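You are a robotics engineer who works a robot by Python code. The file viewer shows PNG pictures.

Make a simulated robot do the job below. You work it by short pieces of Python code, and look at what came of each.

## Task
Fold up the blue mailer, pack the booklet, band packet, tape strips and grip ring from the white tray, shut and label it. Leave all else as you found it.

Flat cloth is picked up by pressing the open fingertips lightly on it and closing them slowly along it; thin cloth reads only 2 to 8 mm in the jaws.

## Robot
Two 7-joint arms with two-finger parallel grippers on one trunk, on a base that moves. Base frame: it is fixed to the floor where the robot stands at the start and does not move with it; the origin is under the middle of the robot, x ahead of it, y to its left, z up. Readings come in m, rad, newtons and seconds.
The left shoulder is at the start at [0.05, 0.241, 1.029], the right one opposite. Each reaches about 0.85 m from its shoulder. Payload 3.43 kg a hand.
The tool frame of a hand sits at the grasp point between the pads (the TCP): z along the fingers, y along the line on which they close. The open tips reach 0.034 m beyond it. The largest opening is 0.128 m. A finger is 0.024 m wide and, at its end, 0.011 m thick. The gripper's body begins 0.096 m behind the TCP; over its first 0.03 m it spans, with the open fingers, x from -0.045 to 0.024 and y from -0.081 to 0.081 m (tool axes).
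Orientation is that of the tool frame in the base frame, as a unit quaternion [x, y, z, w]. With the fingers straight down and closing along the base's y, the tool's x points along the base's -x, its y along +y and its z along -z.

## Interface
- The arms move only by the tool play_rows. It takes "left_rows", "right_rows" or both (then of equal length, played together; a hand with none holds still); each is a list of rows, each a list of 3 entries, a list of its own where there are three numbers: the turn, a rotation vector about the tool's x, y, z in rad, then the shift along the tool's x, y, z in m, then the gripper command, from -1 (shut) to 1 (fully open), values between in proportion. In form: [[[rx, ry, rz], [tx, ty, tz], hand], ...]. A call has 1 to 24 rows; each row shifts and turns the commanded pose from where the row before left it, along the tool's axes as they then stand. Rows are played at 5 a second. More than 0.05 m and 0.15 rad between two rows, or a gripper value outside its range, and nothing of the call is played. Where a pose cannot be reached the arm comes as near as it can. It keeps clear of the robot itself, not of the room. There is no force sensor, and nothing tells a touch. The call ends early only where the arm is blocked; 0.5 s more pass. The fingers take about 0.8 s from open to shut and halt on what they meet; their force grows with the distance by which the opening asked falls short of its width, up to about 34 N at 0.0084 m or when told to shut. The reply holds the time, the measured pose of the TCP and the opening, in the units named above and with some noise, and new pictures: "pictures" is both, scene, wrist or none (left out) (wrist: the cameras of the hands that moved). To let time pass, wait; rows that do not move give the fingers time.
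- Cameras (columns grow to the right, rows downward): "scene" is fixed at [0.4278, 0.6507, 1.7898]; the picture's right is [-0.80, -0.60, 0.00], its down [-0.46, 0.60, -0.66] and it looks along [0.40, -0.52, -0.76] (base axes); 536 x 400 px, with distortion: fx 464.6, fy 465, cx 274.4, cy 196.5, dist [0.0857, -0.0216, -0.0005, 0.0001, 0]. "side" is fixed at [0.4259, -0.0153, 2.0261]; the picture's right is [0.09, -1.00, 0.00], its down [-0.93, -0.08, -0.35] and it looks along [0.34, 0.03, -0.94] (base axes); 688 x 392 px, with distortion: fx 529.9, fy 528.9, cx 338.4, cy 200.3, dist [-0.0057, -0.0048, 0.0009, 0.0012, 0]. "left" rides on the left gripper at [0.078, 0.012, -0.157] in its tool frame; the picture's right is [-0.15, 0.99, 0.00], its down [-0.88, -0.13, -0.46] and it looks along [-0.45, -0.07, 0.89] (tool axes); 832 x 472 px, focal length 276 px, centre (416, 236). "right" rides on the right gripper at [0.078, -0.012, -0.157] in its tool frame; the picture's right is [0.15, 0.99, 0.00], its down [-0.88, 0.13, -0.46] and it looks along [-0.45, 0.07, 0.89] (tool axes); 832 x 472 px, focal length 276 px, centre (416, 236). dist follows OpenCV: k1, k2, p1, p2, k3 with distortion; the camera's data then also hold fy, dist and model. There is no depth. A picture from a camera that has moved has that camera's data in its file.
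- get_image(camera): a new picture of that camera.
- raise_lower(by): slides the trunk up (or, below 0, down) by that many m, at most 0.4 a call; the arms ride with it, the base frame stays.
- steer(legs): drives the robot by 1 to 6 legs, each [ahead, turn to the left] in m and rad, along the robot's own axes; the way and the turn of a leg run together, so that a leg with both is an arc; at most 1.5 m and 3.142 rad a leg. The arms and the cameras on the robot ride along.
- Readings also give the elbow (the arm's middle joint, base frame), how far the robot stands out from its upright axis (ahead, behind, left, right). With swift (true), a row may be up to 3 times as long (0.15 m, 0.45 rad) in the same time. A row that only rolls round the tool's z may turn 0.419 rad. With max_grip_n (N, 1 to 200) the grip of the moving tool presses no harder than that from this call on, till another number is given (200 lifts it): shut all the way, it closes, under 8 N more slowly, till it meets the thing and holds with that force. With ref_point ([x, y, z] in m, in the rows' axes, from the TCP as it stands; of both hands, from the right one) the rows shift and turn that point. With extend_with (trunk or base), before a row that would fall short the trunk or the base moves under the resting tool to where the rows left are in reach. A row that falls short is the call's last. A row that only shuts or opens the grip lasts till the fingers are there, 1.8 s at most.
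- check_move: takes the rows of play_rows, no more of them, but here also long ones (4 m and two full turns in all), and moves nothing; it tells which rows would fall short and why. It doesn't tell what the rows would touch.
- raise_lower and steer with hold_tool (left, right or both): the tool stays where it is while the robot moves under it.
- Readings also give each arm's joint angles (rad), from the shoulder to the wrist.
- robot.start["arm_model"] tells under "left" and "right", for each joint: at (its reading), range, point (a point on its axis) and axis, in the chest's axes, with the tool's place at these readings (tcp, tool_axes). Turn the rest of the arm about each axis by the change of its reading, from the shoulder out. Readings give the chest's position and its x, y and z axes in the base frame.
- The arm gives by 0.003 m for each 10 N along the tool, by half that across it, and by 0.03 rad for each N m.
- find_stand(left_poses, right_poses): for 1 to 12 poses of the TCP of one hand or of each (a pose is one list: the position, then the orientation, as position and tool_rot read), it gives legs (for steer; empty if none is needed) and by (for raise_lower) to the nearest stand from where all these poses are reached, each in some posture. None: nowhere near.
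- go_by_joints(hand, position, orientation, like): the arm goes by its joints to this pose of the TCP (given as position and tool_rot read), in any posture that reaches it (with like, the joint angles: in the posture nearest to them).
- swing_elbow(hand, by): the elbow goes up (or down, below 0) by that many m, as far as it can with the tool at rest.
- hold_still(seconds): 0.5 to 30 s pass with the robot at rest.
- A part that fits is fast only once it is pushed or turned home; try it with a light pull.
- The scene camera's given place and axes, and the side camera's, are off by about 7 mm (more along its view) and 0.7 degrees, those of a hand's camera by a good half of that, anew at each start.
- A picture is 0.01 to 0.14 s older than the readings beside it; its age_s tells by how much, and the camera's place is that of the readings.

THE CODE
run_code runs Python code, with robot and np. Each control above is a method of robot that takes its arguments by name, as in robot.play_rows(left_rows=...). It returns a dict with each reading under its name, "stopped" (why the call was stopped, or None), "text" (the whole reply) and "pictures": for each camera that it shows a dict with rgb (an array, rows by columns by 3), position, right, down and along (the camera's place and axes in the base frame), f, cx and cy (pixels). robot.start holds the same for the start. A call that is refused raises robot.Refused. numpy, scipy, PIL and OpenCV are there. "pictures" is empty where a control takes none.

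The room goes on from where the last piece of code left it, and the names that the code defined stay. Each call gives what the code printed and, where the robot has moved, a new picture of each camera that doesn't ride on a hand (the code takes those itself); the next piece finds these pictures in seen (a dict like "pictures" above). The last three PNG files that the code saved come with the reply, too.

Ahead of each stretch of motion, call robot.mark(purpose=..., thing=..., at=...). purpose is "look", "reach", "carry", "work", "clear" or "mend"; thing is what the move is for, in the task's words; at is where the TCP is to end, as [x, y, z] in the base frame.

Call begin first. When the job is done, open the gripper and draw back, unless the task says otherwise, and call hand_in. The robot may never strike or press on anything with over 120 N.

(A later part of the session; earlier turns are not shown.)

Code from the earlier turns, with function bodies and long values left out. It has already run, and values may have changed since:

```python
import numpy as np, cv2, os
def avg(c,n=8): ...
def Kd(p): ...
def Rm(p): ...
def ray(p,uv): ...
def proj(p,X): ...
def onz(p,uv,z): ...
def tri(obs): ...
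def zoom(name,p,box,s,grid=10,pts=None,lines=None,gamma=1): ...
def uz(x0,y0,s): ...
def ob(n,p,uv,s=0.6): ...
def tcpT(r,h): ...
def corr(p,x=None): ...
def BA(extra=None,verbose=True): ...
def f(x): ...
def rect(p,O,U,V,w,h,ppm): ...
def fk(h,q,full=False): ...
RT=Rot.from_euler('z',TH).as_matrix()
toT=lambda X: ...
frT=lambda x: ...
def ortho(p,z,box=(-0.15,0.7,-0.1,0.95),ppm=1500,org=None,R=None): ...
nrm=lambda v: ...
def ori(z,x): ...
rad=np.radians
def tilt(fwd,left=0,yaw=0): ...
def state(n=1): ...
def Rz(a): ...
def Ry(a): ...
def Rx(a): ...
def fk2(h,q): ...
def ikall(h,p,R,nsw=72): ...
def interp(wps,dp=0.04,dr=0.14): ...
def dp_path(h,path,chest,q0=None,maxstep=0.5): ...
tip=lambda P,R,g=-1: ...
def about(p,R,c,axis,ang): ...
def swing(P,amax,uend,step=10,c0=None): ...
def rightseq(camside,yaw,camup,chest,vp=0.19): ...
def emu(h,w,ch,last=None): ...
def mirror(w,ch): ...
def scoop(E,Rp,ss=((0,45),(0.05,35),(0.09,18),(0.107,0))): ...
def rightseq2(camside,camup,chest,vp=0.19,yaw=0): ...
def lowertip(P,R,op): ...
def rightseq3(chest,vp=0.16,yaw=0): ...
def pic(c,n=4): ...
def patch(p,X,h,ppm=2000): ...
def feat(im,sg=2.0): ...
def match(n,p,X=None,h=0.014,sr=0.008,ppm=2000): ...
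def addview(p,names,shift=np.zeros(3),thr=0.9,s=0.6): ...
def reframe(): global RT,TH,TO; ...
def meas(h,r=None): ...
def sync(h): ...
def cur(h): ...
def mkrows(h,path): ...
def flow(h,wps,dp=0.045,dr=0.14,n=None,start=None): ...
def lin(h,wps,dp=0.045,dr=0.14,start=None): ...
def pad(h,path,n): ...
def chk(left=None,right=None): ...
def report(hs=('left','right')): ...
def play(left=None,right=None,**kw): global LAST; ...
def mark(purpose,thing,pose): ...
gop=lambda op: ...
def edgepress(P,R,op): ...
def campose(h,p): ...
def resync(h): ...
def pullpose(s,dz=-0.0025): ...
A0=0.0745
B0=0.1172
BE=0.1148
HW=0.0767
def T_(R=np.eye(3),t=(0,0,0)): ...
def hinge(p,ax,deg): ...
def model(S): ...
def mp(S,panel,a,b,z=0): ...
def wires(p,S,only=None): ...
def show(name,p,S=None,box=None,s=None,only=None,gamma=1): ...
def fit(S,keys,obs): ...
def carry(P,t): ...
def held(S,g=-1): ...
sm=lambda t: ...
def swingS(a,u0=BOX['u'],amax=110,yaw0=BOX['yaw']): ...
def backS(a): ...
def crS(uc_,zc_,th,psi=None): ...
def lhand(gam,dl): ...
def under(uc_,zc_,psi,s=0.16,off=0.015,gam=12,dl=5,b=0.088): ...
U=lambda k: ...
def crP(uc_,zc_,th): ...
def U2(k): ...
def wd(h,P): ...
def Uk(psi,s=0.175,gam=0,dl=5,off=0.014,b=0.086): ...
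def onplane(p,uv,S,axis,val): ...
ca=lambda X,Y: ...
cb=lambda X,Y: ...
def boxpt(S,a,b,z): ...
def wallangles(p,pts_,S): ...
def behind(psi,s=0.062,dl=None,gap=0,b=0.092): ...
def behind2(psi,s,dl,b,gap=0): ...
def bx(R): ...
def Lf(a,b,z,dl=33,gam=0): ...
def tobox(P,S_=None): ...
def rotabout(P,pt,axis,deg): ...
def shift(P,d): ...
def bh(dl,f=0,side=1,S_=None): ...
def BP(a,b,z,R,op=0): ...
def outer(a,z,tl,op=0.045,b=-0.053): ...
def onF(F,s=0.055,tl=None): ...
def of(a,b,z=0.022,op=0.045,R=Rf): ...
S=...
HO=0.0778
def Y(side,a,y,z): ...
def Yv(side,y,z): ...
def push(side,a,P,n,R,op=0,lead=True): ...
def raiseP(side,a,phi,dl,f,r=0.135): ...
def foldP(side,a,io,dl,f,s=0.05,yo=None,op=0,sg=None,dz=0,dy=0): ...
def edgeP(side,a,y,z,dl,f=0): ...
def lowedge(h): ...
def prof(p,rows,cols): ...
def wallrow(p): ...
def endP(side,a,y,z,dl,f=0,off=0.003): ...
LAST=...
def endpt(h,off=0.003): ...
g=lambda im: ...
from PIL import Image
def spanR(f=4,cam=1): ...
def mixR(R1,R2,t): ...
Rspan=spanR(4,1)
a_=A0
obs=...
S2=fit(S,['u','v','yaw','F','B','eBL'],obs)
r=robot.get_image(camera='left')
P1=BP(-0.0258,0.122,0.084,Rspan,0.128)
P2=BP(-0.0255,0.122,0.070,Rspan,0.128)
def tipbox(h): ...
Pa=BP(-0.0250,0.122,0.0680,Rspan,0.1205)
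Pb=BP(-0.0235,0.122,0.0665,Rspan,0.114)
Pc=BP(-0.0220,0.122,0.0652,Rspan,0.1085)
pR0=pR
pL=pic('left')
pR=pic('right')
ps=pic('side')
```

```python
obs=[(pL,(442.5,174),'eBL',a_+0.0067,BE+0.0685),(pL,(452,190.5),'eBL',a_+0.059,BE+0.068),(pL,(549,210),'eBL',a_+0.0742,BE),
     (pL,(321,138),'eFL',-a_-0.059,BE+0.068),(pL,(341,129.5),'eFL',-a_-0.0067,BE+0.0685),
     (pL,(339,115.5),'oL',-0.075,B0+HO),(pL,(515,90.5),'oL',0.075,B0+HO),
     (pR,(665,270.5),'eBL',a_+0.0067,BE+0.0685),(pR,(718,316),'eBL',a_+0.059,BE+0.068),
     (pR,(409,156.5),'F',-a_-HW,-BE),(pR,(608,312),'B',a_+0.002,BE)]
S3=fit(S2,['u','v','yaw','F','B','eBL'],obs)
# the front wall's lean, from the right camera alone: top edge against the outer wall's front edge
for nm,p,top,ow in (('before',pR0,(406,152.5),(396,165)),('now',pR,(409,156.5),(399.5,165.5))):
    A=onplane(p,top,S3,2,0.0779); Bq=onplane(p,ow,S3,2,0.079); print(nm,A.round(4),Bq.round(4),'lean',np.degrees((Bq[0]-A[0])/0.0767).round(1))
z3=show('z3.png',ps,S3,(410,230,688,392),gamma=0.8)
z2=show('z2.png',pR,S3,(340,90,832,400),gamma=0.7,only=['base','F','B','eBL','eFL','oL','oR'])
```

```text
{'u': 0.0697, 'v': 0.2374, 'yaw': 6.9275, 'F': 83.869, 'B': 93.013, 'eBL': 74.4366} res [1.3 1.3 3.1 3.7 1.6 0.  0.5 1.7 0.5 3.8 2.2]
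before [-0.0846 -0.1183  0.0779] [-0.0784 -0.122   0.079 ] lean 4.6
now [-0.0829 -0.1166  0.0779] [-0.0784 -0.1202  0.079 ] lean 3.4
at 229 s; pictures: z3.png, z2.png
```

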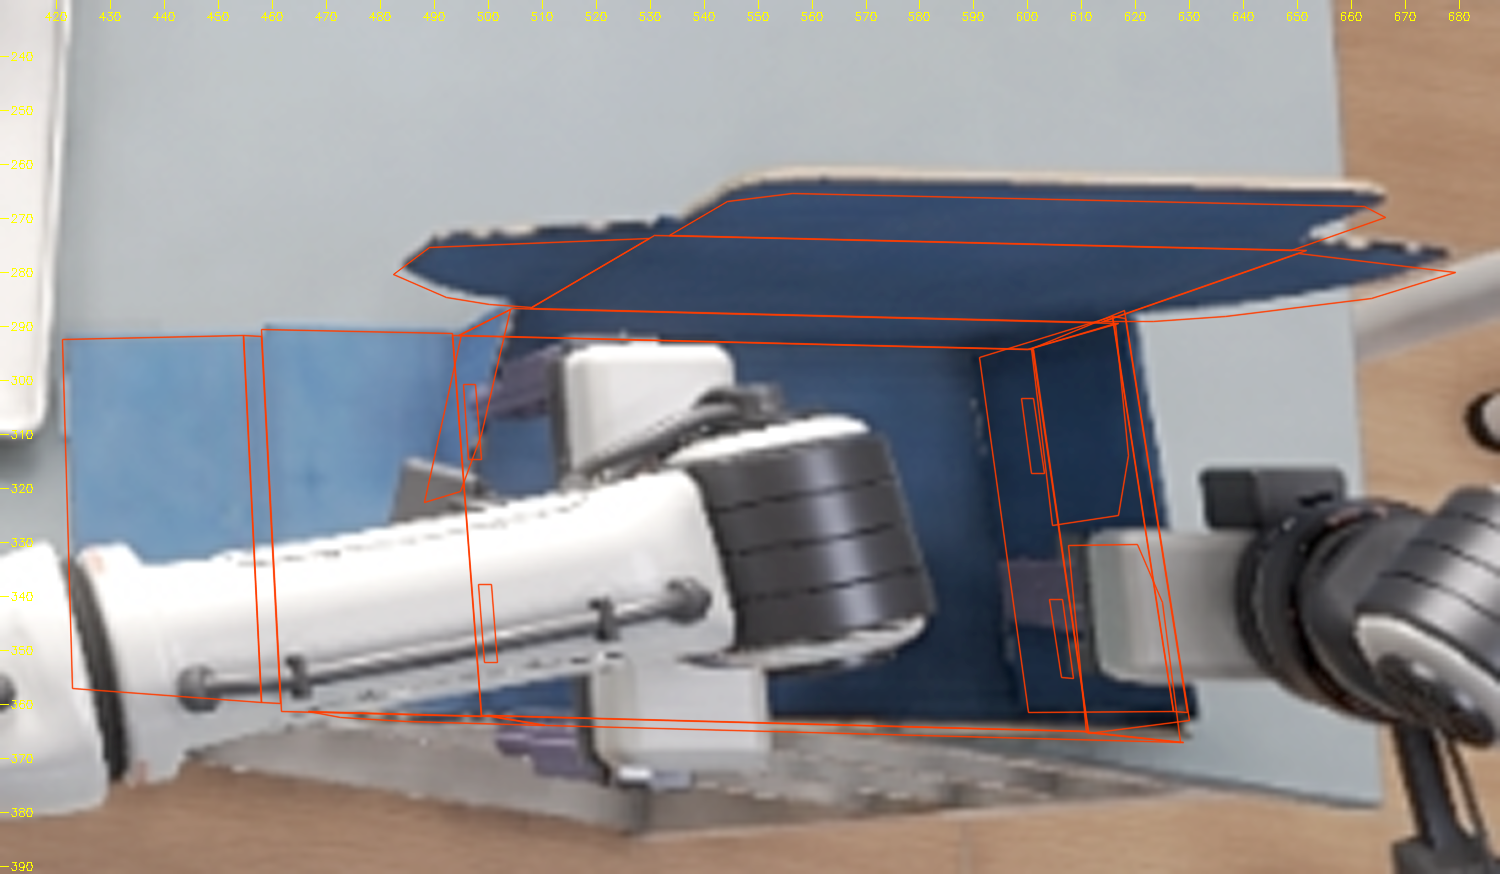

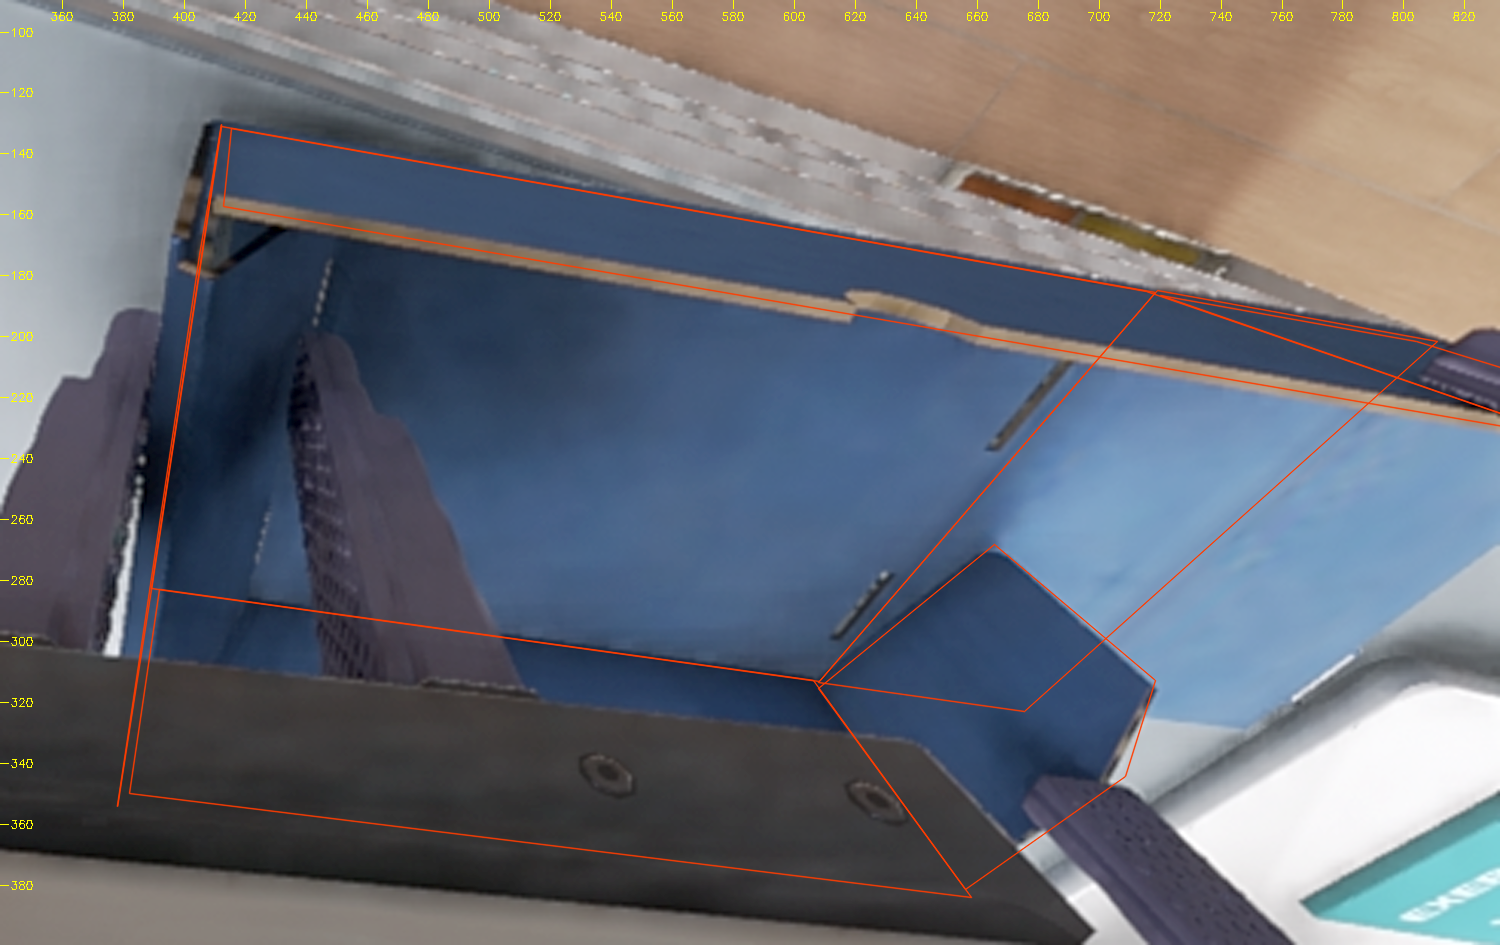

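```python
Pd=BP(-0.0215,0.122,0.0640,Rspan,0.1025)
mark('work','blue mailer: draw front and back walls upright',Pd)
play(left=[Pd,Pd,Pd])
print(tipbox('left').round(4))
pL=pic('left'); pR=pic('right'); ps=pic('side')
z1=show('z1.png',pL,None,(250,80,620,330),gamma=0.7)
z2=show('z2.png',pR,None,(340,90,832,400),gamma=0.7)
z3=show('z3.png',pR,None,(350,110,480,220),gamma=0.6)
```

```text
NOTE None ["left joints allow a turn about the tool's z of: [2.793, -3.316]"]
t 229.8 chest [-0.4508  0.3146  0.3576]
left tcp [0.0267 0.3516 0.0992] tip [0.0296 0.352  0.0653] err mm [ 0.9 -0.2  1.3] rot [ 0.002 -0.018  0.003] open 0.1023 q [1.457, 0.269, -1.499, 1.552, 1.375, -1.595, -0.175]
[-0.02    0.1217  0.0653]
at 230 s; pictures: scene, side, z1.png, z2.png, z3.png
```

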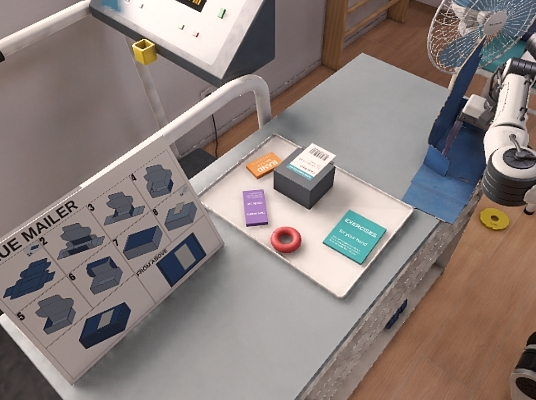

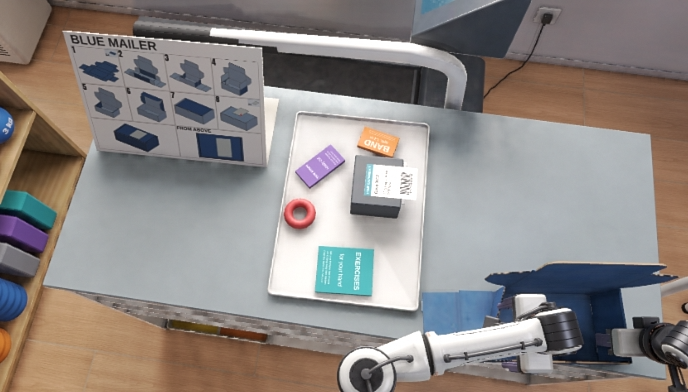

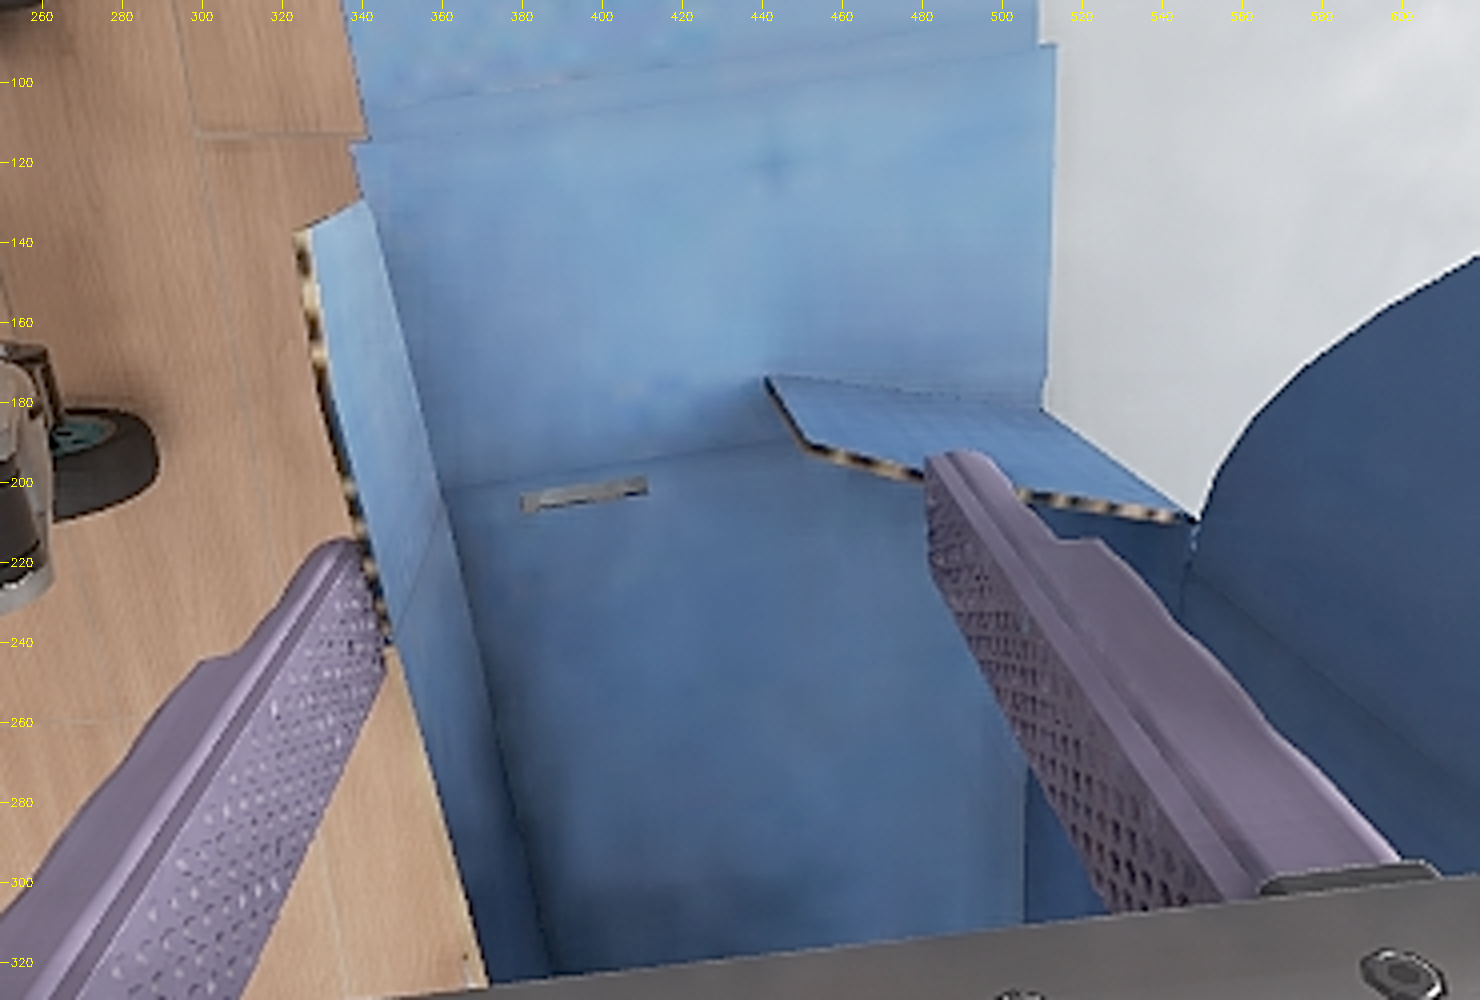

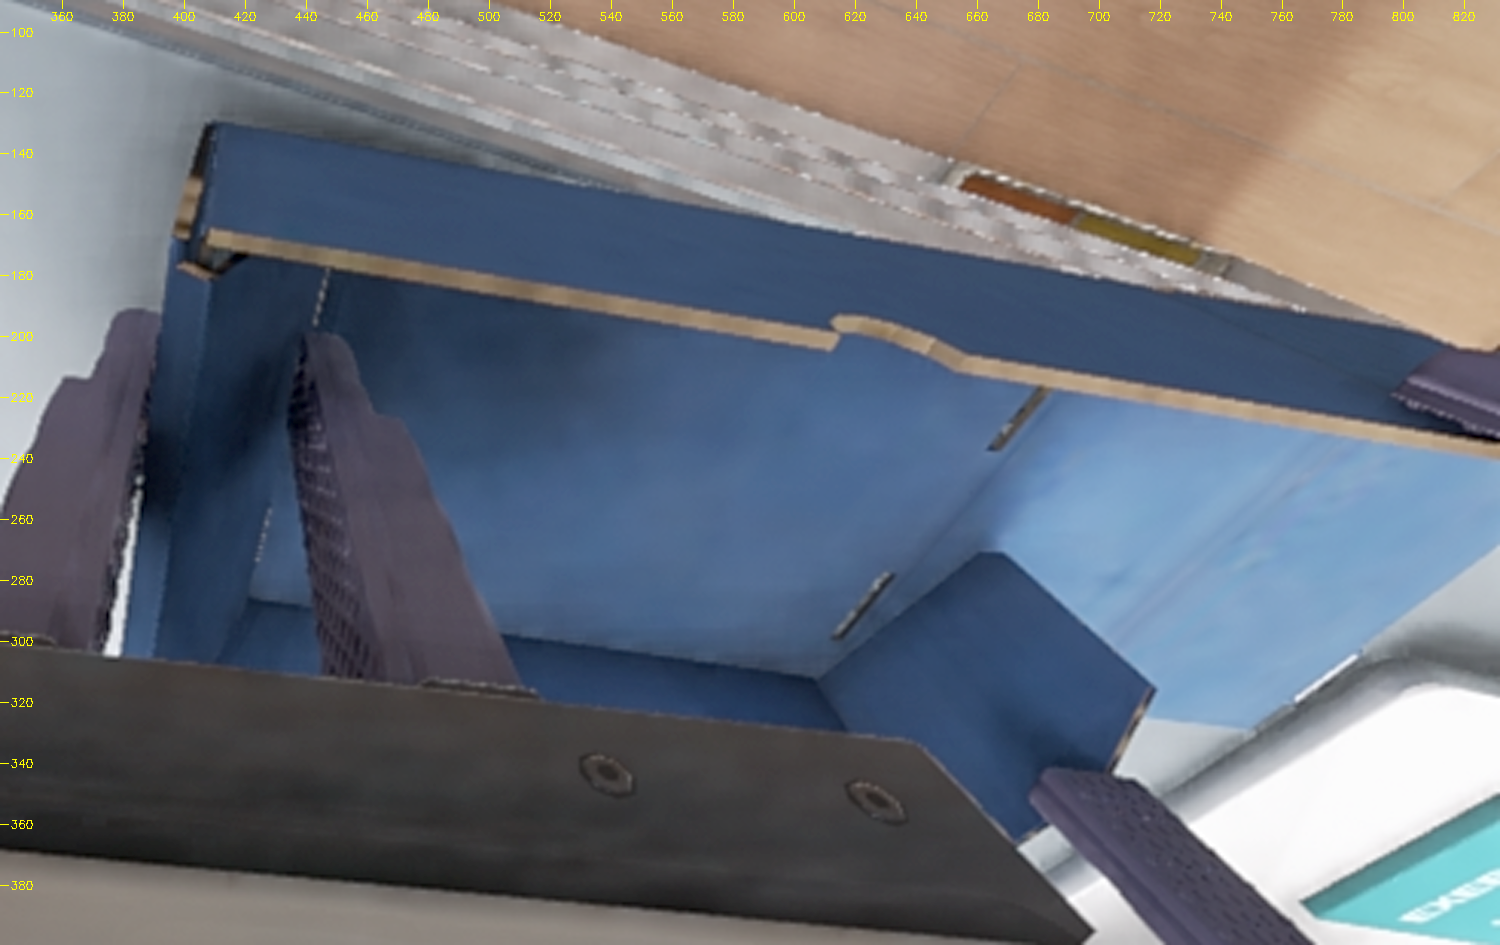

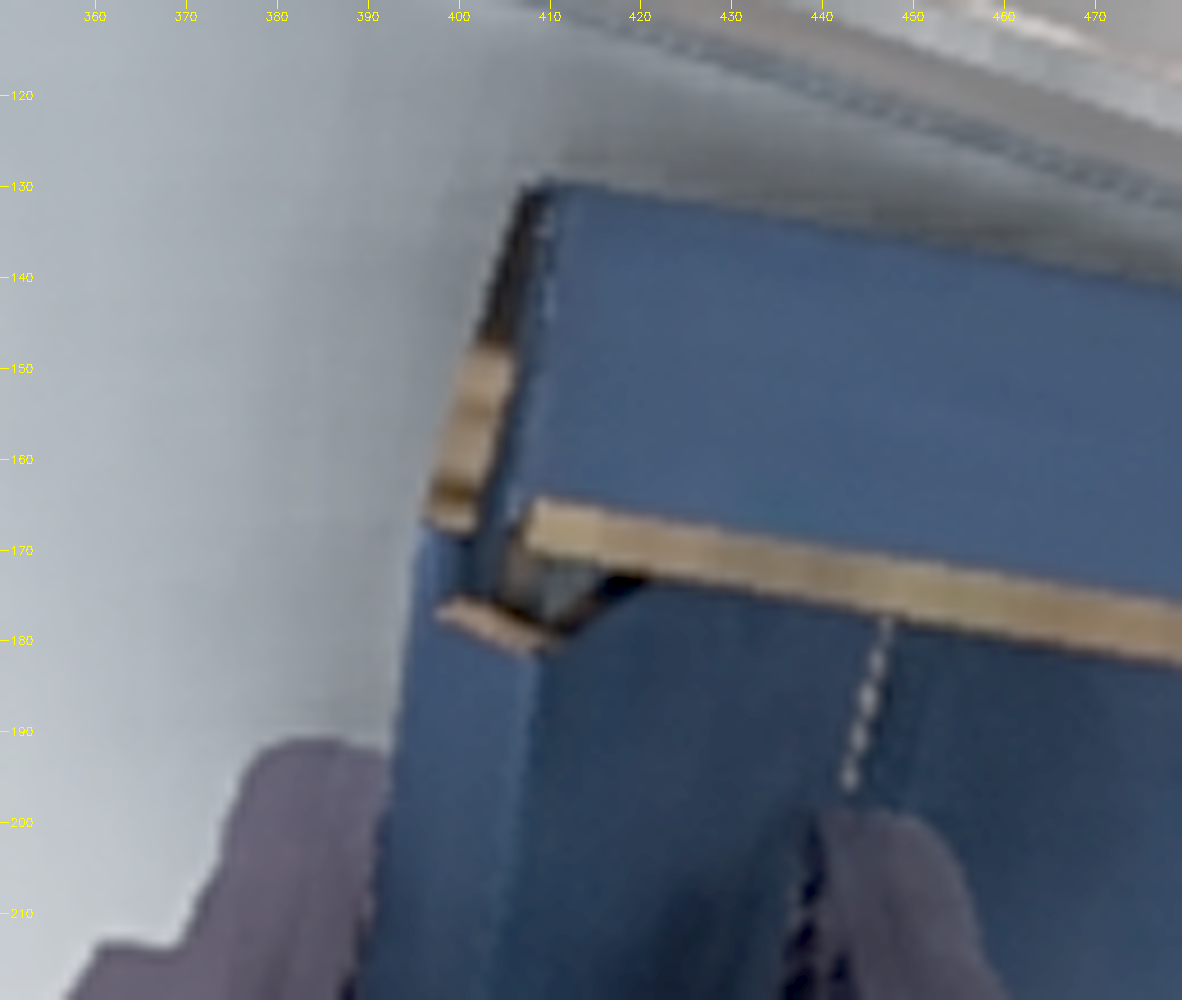

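```python
S=dict(S3,F=90,B=92)
print(cur('right')[0]+0.034*cur('right')[1][:,2], cur('right')[2])
Rq=tip([0.0598,0.1180,0.026],bh(94.5,8,-1),gop(0.011))
pth=lin('right',[Rq],dp=0.0022,dr=0.02)
print(len(pth),[round((p[2]+1)*0.064,4) for p in pth])
Rq=(Rq[0],Rq[1],-1)
mark('work','blue mailer: press right inner wall out against the ears',Rq)
play(right=pth+[Rq,Rq],max_grip_n=8)
robot.hold_still(seconds=0.6)
pL=pic('left'); pR=pic('right'); ps=pic('side')
z2=show('z2.png',pR,None,(340,90,832,400),gamma=0.7)
z3=show('z3.png',pR,None,(350,110,480,220),gamma=0.6)
z1=show('z1.png',ps,None,(560,260,660,380),gamma=0.6)
```

```text
[0.0591 0.1265 0.0272] -0.5
4 [0.0267, 0.0215, 0.0163, 0.011]
NOTE None ["right joints allow a turn about the tool's z of: [2.443, -3.84]"]
t 232.1 chest [-0.4508  0.3143  0.3576]
right tcp [0.0537 0.1188 0.0581] tip [0.0586 0.1169 0.0245] err mm [-1.1 -1.3 -1.5] rot [0.006 0.002 0.   ] open 0.0127 q [1.077, 0.675, -1.119, 1.737, 1.059, -1.71, 0.813]
at 233 s; pictures: scene, side, z2.png, z3.png, z1.png
```

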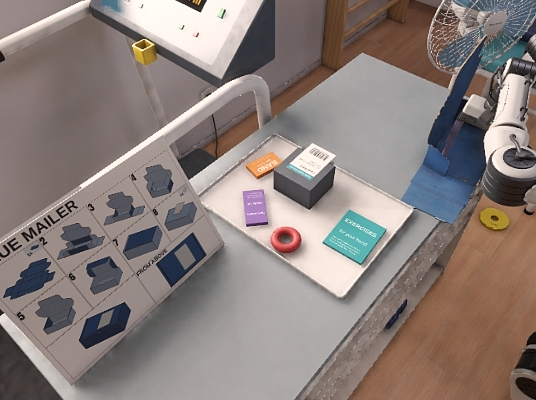

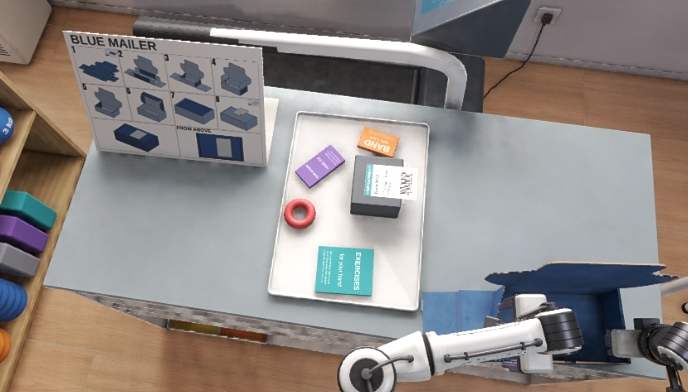

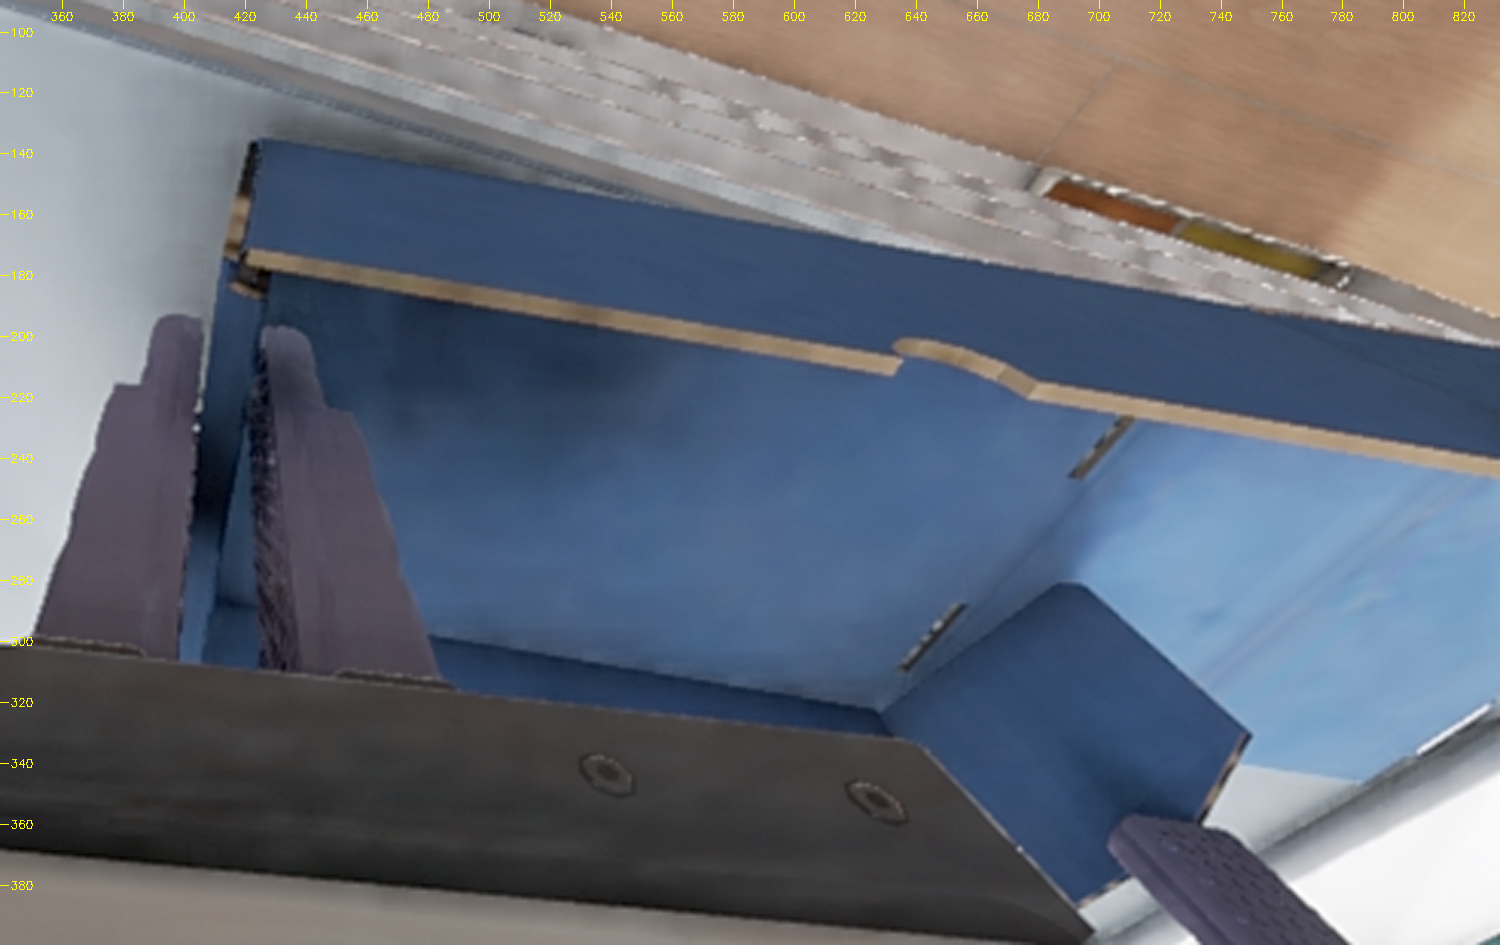

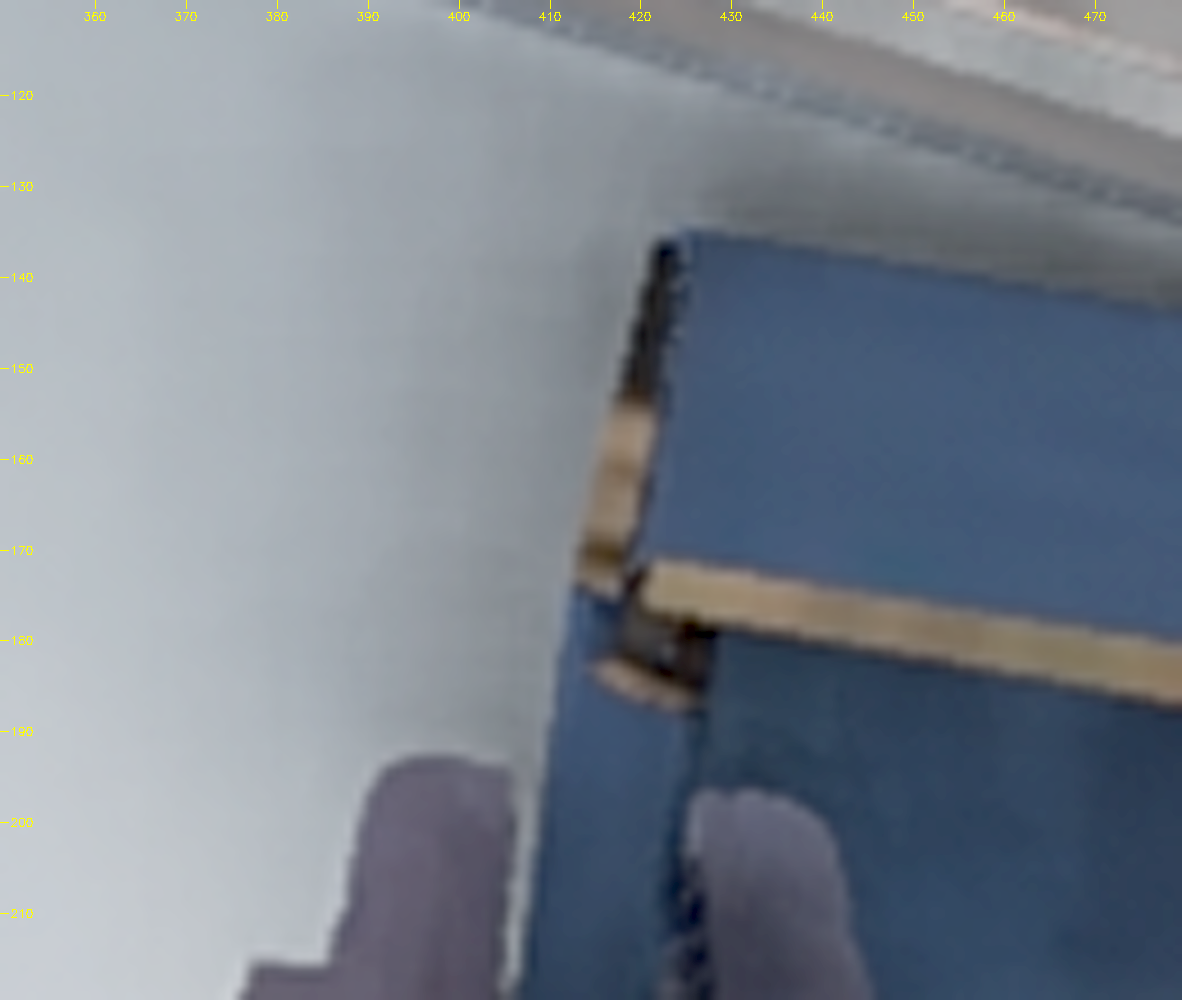

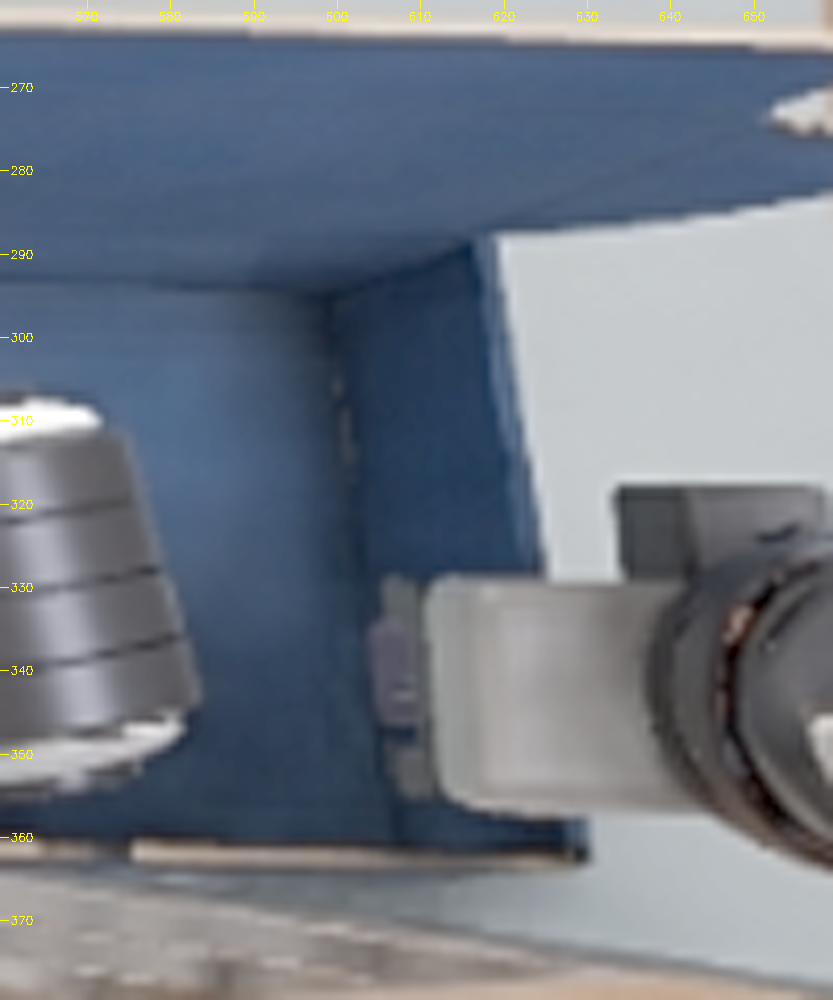

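```python
Rp=bh(52,3,1)
w0=BP(-0.0235,0.122,0.074,Rspan,0.114)
w1=BP(-0.028,0.112,0.102,Rspan,0.112)
w2=BP(-0.022,0.05,0.108,mixR(Rspan,Rp,0.62),0.045)
w3=BP(0.030,-0.035,0.104,Rp,0)
w4=endP(-1,0.037,-0.0075,0.0865,52,3)
pth=[w0]+flow('left',[w1,w2,w3,w4],start=w0)
if chk(left=pth):
    mark('reach','blue mailer: top of right side wall',w4)
    play(left=pth,max_grip_n=30)
pL=pic('left'); pR=pic('right'); ps=pic('side')
z1=show('z1.png',pL,None,(340,0,560,260),gamma=0.55)
z3=show('z3.png',pR,None,(350,110,480,220),gamma=0.6)
```

```text
check(16 rows): every row is in reach
NOTE None ["left joints allow a turn about the tool's z of: [4.014, -1.92]"]
t 236.4 chest [-0.4507  0.3161  0.3549]
left tcp [0.1154 0.1517 0.1121] tip [0.1197 0.1312 0.0853] err mm [-0.2  0.6 -3. ] rot [0.003 0.002 0.003] open 0.0 q [1.297, -0.07, -1.257, 0.951, 1.449, -1.075, 1.016]
at 236 s; pictures: scene, side, z1.png, z3.png
```

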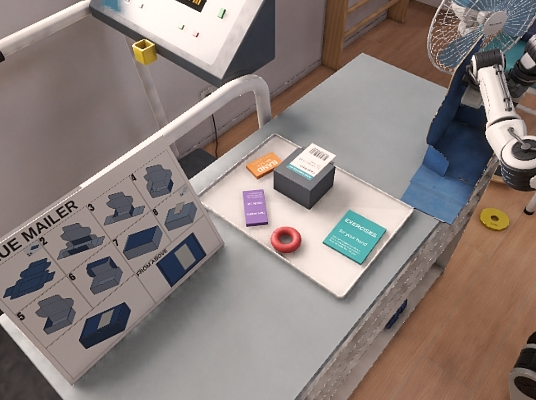

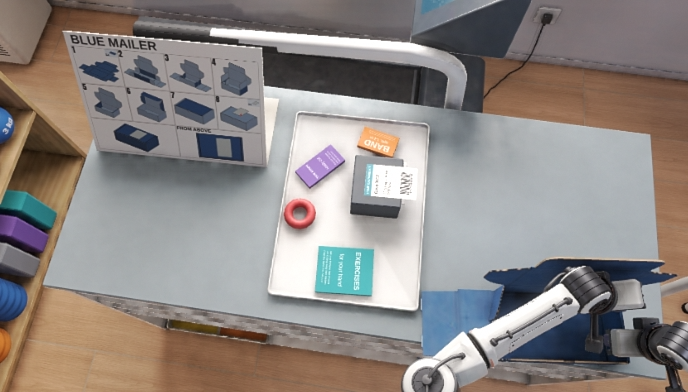

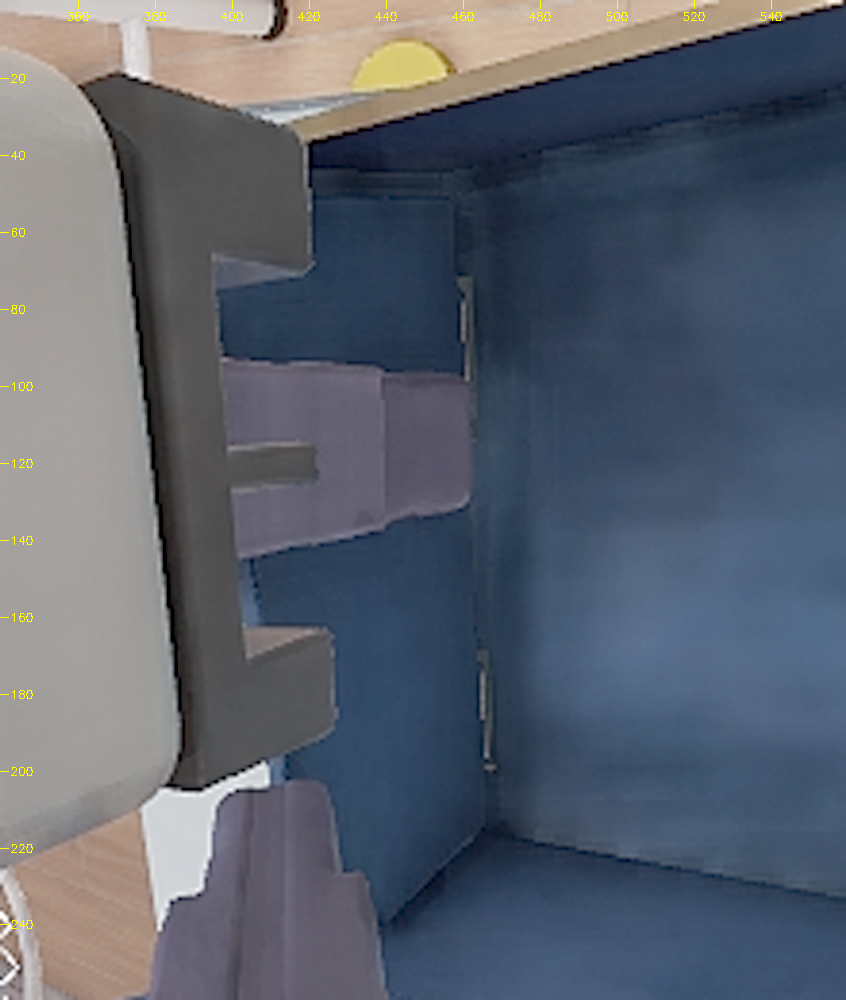

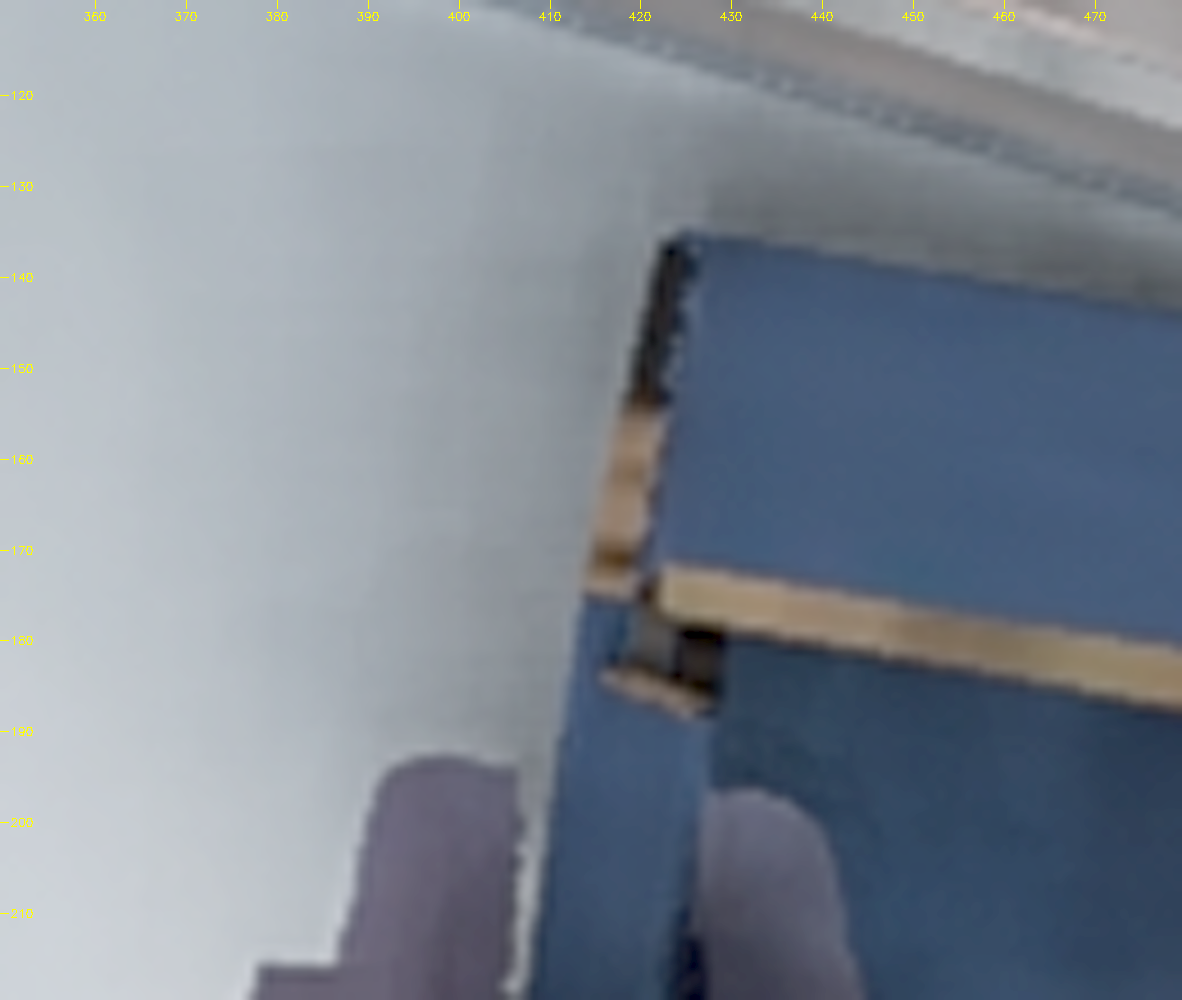

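```python
pL0=pL; pR0=pR
Ls=[endP(-1,0.037,-0.0065,z,52,3) for z in (0.081,0.077,0.073,0.070,0.070)]
Rs=[Rq,Rq,shift(Rq,[0,0,-0.001]),shift(Rq,[0,0,-0.002]),shift(Rq,[0,0,-0.002])]
mark('work','blue mailer: press right wall top down, tabs into slots',Ls[-1])
play(left=Ls,right=Rs)
print(LAST['text'][:200])
print(endpt('left'))
pL=pic('left'); pR=pic('right'); ps=pic('side')
def side_by_side(name,items,s=9,gamma=0.6):
    ims=[]
    for p,box in items:
        x0,y0,x1,y1=box; im=p['rgb'][y0:y1,x0:x1].astype(float)/255
        ims.append(cv2.resize((im**gamma*255).astype(np.uint8),None,fx=s,fy=s,interpolation=cv2.INTER_CUBIC))
    H_=max(i.shape[0] for i in ims); ims=[np.pad(i,((0,H_-i.shape[0]),(0,6),(0,0))) for i in ims]
    Image.fromarray(np.hstack(ims)).save(name)
side_by_side('z1.png',[(pL0,(390,40,490,240)),(pL,(390,40,490,240))],s=5.5,gamma=0.5)
side_by_side('z2.png',[(pR0,(395,150,450,215)),(pR,(395,150,450,215))],s=13)
```

```text
NOTE None ["left joints allow a turn about the tool's z of: [3.84, -2.094]", "right joints allow a turn about the tool's z of: [2.443, -3.84]"]
t 237.5 chest [-0.4518  0.3163  0.3548]
left tcp [0.1147 0.1509 0.1093] tip [0.1191 0.1301 0.0828] err mm [-1.   0.8 10.7] rot [-0.011 -0.003 -0.   ] open 0.0 q [1.278, -0.07, -1.251, 0.946, 1.447, -1.056, 0.995]
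right tcp [0.0543 0.1214 0.058 ] tip [0.0593 0.1196 0.0244] err mm [-0.4  1.4  0.4] rot [ 0.006  0.    -0.001] open 0.0123 q [1.077, 0.674, -1.115, 1.733, 1.061, -1.71, 0.81]
time: 237.5
left_position: [0.6468, -0.5375, 0.9698]
left_tool_rot: [-0.036, 0.943, -0.33, 0.035]
left_opening: 0.0
left_joint angles: [1.278, -0.07, -1.251, 0.946, 1.447, -1.056, 0.995]
left_elbow: [
[ 0.0361 -0.0071  0.0809]
at 238 s; pictures: scene, side, z1.png, z2.png
```

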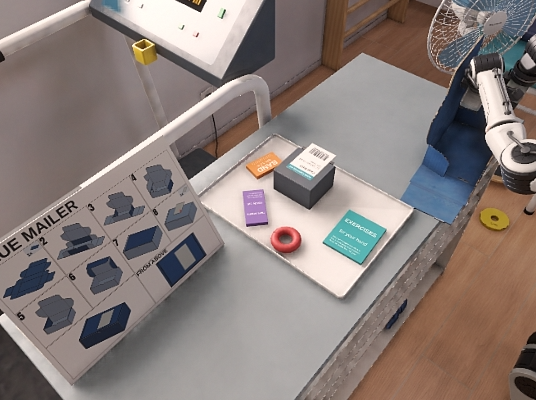

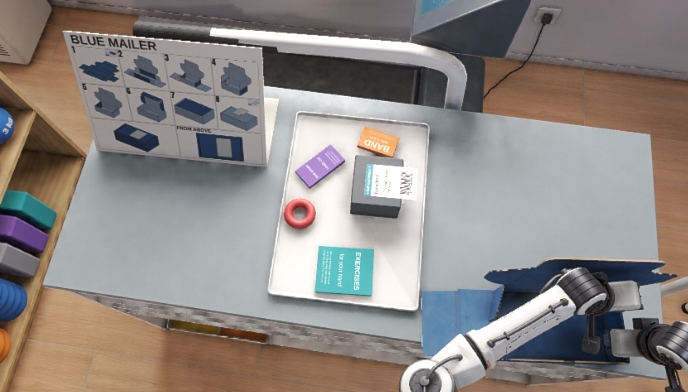

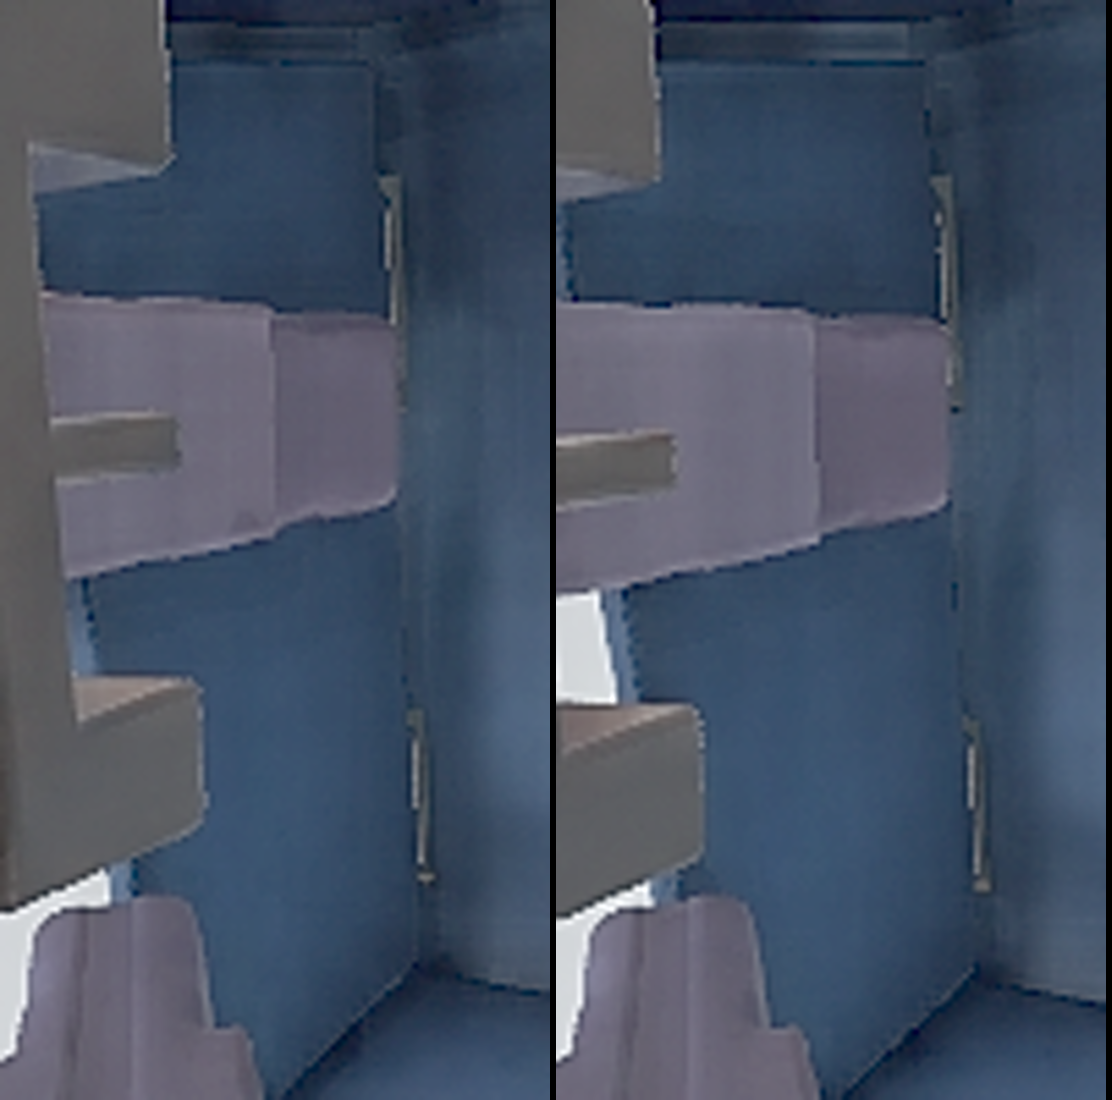

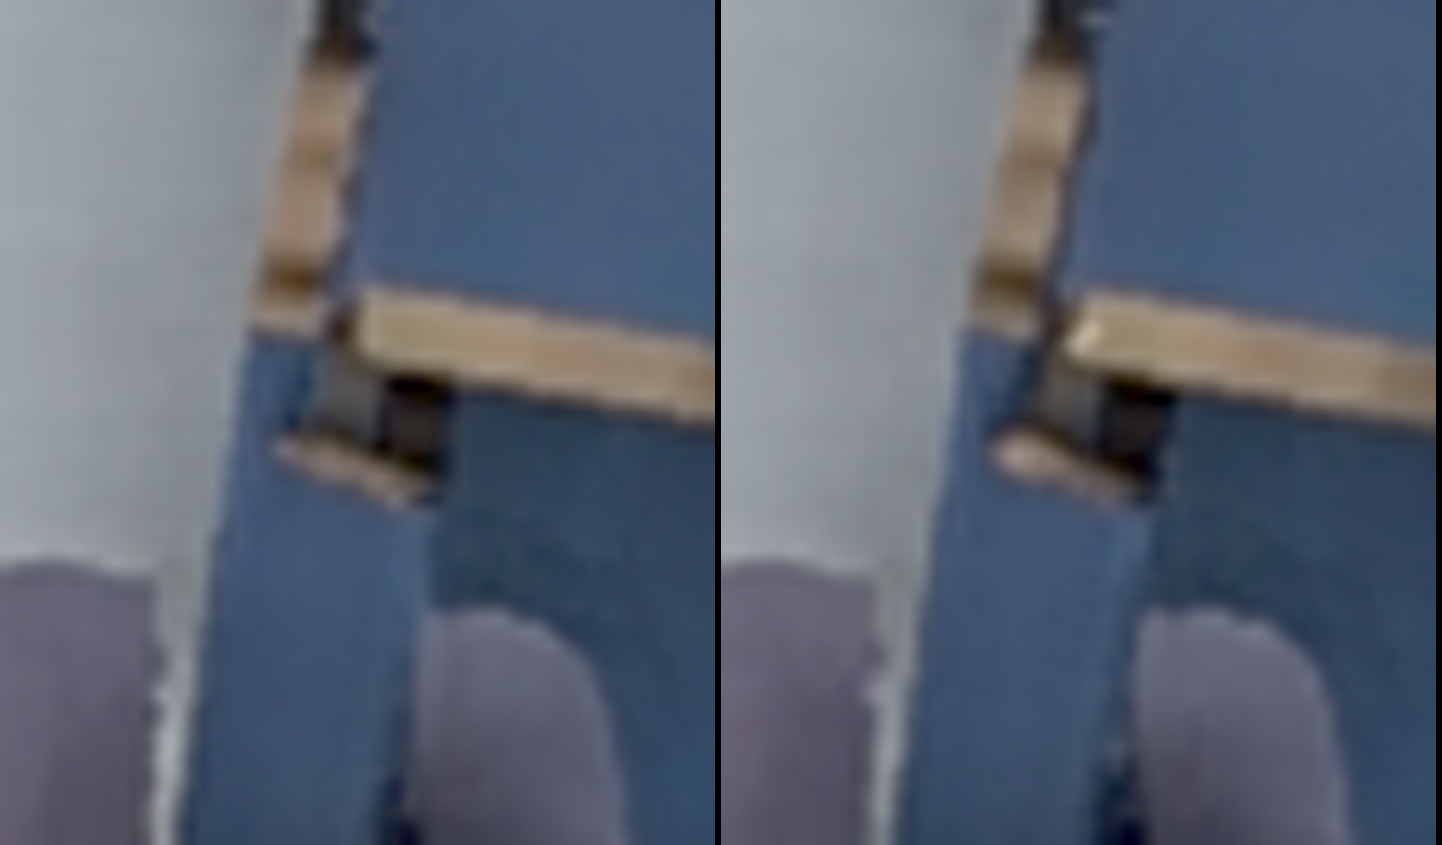

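```python
def rectbox(p,z,a0,a1,b0,b1,ppm=12000,S_=None,gamma=0.55):
    "picture resampled on the plane z, box frame: columns = b (b0 left .. b1), rows = a (a0 top .. a1)"
    S_=S_ or S
    bb=np.linspace(b0,b1,int(abs(b1-b0)*ppm)); aa=np.linspace(a0,a1,int(abs(a1-a0)*ppm))
    Bm,Am=np.meshgrid(bb,aa); Q=Rz(rad(S_['yaw']))
    P=np.stack([Am,Bm,np.full_like(Am,z)],-1).reshape(-1,3)@Q.T+[S_['u'],S_['v'],0]
    Pw=P@RT.T+frT([0,0,0]); uv=proj(corr(p),Pw).reshape(len(aa),len(bb),2).astype(np.float32)
    im=cv2.remap(p['rgb'],uv[...,0],uv[...,1],cv2.INTER_CUBIC)
    return im,aa,bb
def grid(im,aa,bb,gamma=0.55,st=0.002):
    im=((im/255.)**gamma*255).astype(np.uint8).copy()
    for b in np.arange(np.ceil(min(bb)/st)*st,max(bb),st):
        x=int(np.argmin(abs(bb-b))); cv2.line(im,(x,0),(x,8),(255,255,0),1)
        if round(b/st)%2==0: cv2.putText(im,'%.0f'%(b*1000),(x-14,22),0,.4,(255,255,0),1)
    for a in np.arange(np.ceil(min(aa)/.01)*.01,max(aa),.01):
        y=int(np.argmin(abs(aa-a))); cv2.line(im,(0,y),(8,y),(255,255,0),1); cv2.putText(im,'%.0f'%(a*1000),(10,y+4),0,.4,(255,255,0),1)
    return im
pL=pic('left',12); pR=pic('right',12)
i1=grid(*rectbox(pL,0.0024,-0.08,0.08,-0.135,-0.095,ppm=7000))
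i2=grid(*rectbox(pR,0.0024,-0.08,0.08,0.095,0.135,ppm=7000))
Image.fromarray(np.hstack([i1,i2])).save('z1.png')
z2=show('z2.png',pL,None,(445,155,485,225),gamma=0.5)
z3=show('z3.png',pL,None,(440,35,480,125),gamma=0.5)
print(tobox(toT(pL['position'])),tobox(toT(pR['position'])))
```

```text
[-0.0503  0.0149  0.2195] [-0.1272 -0.1152  0.2031]
at 238 s; pictures: z1.png, z2.png, z3.png
```

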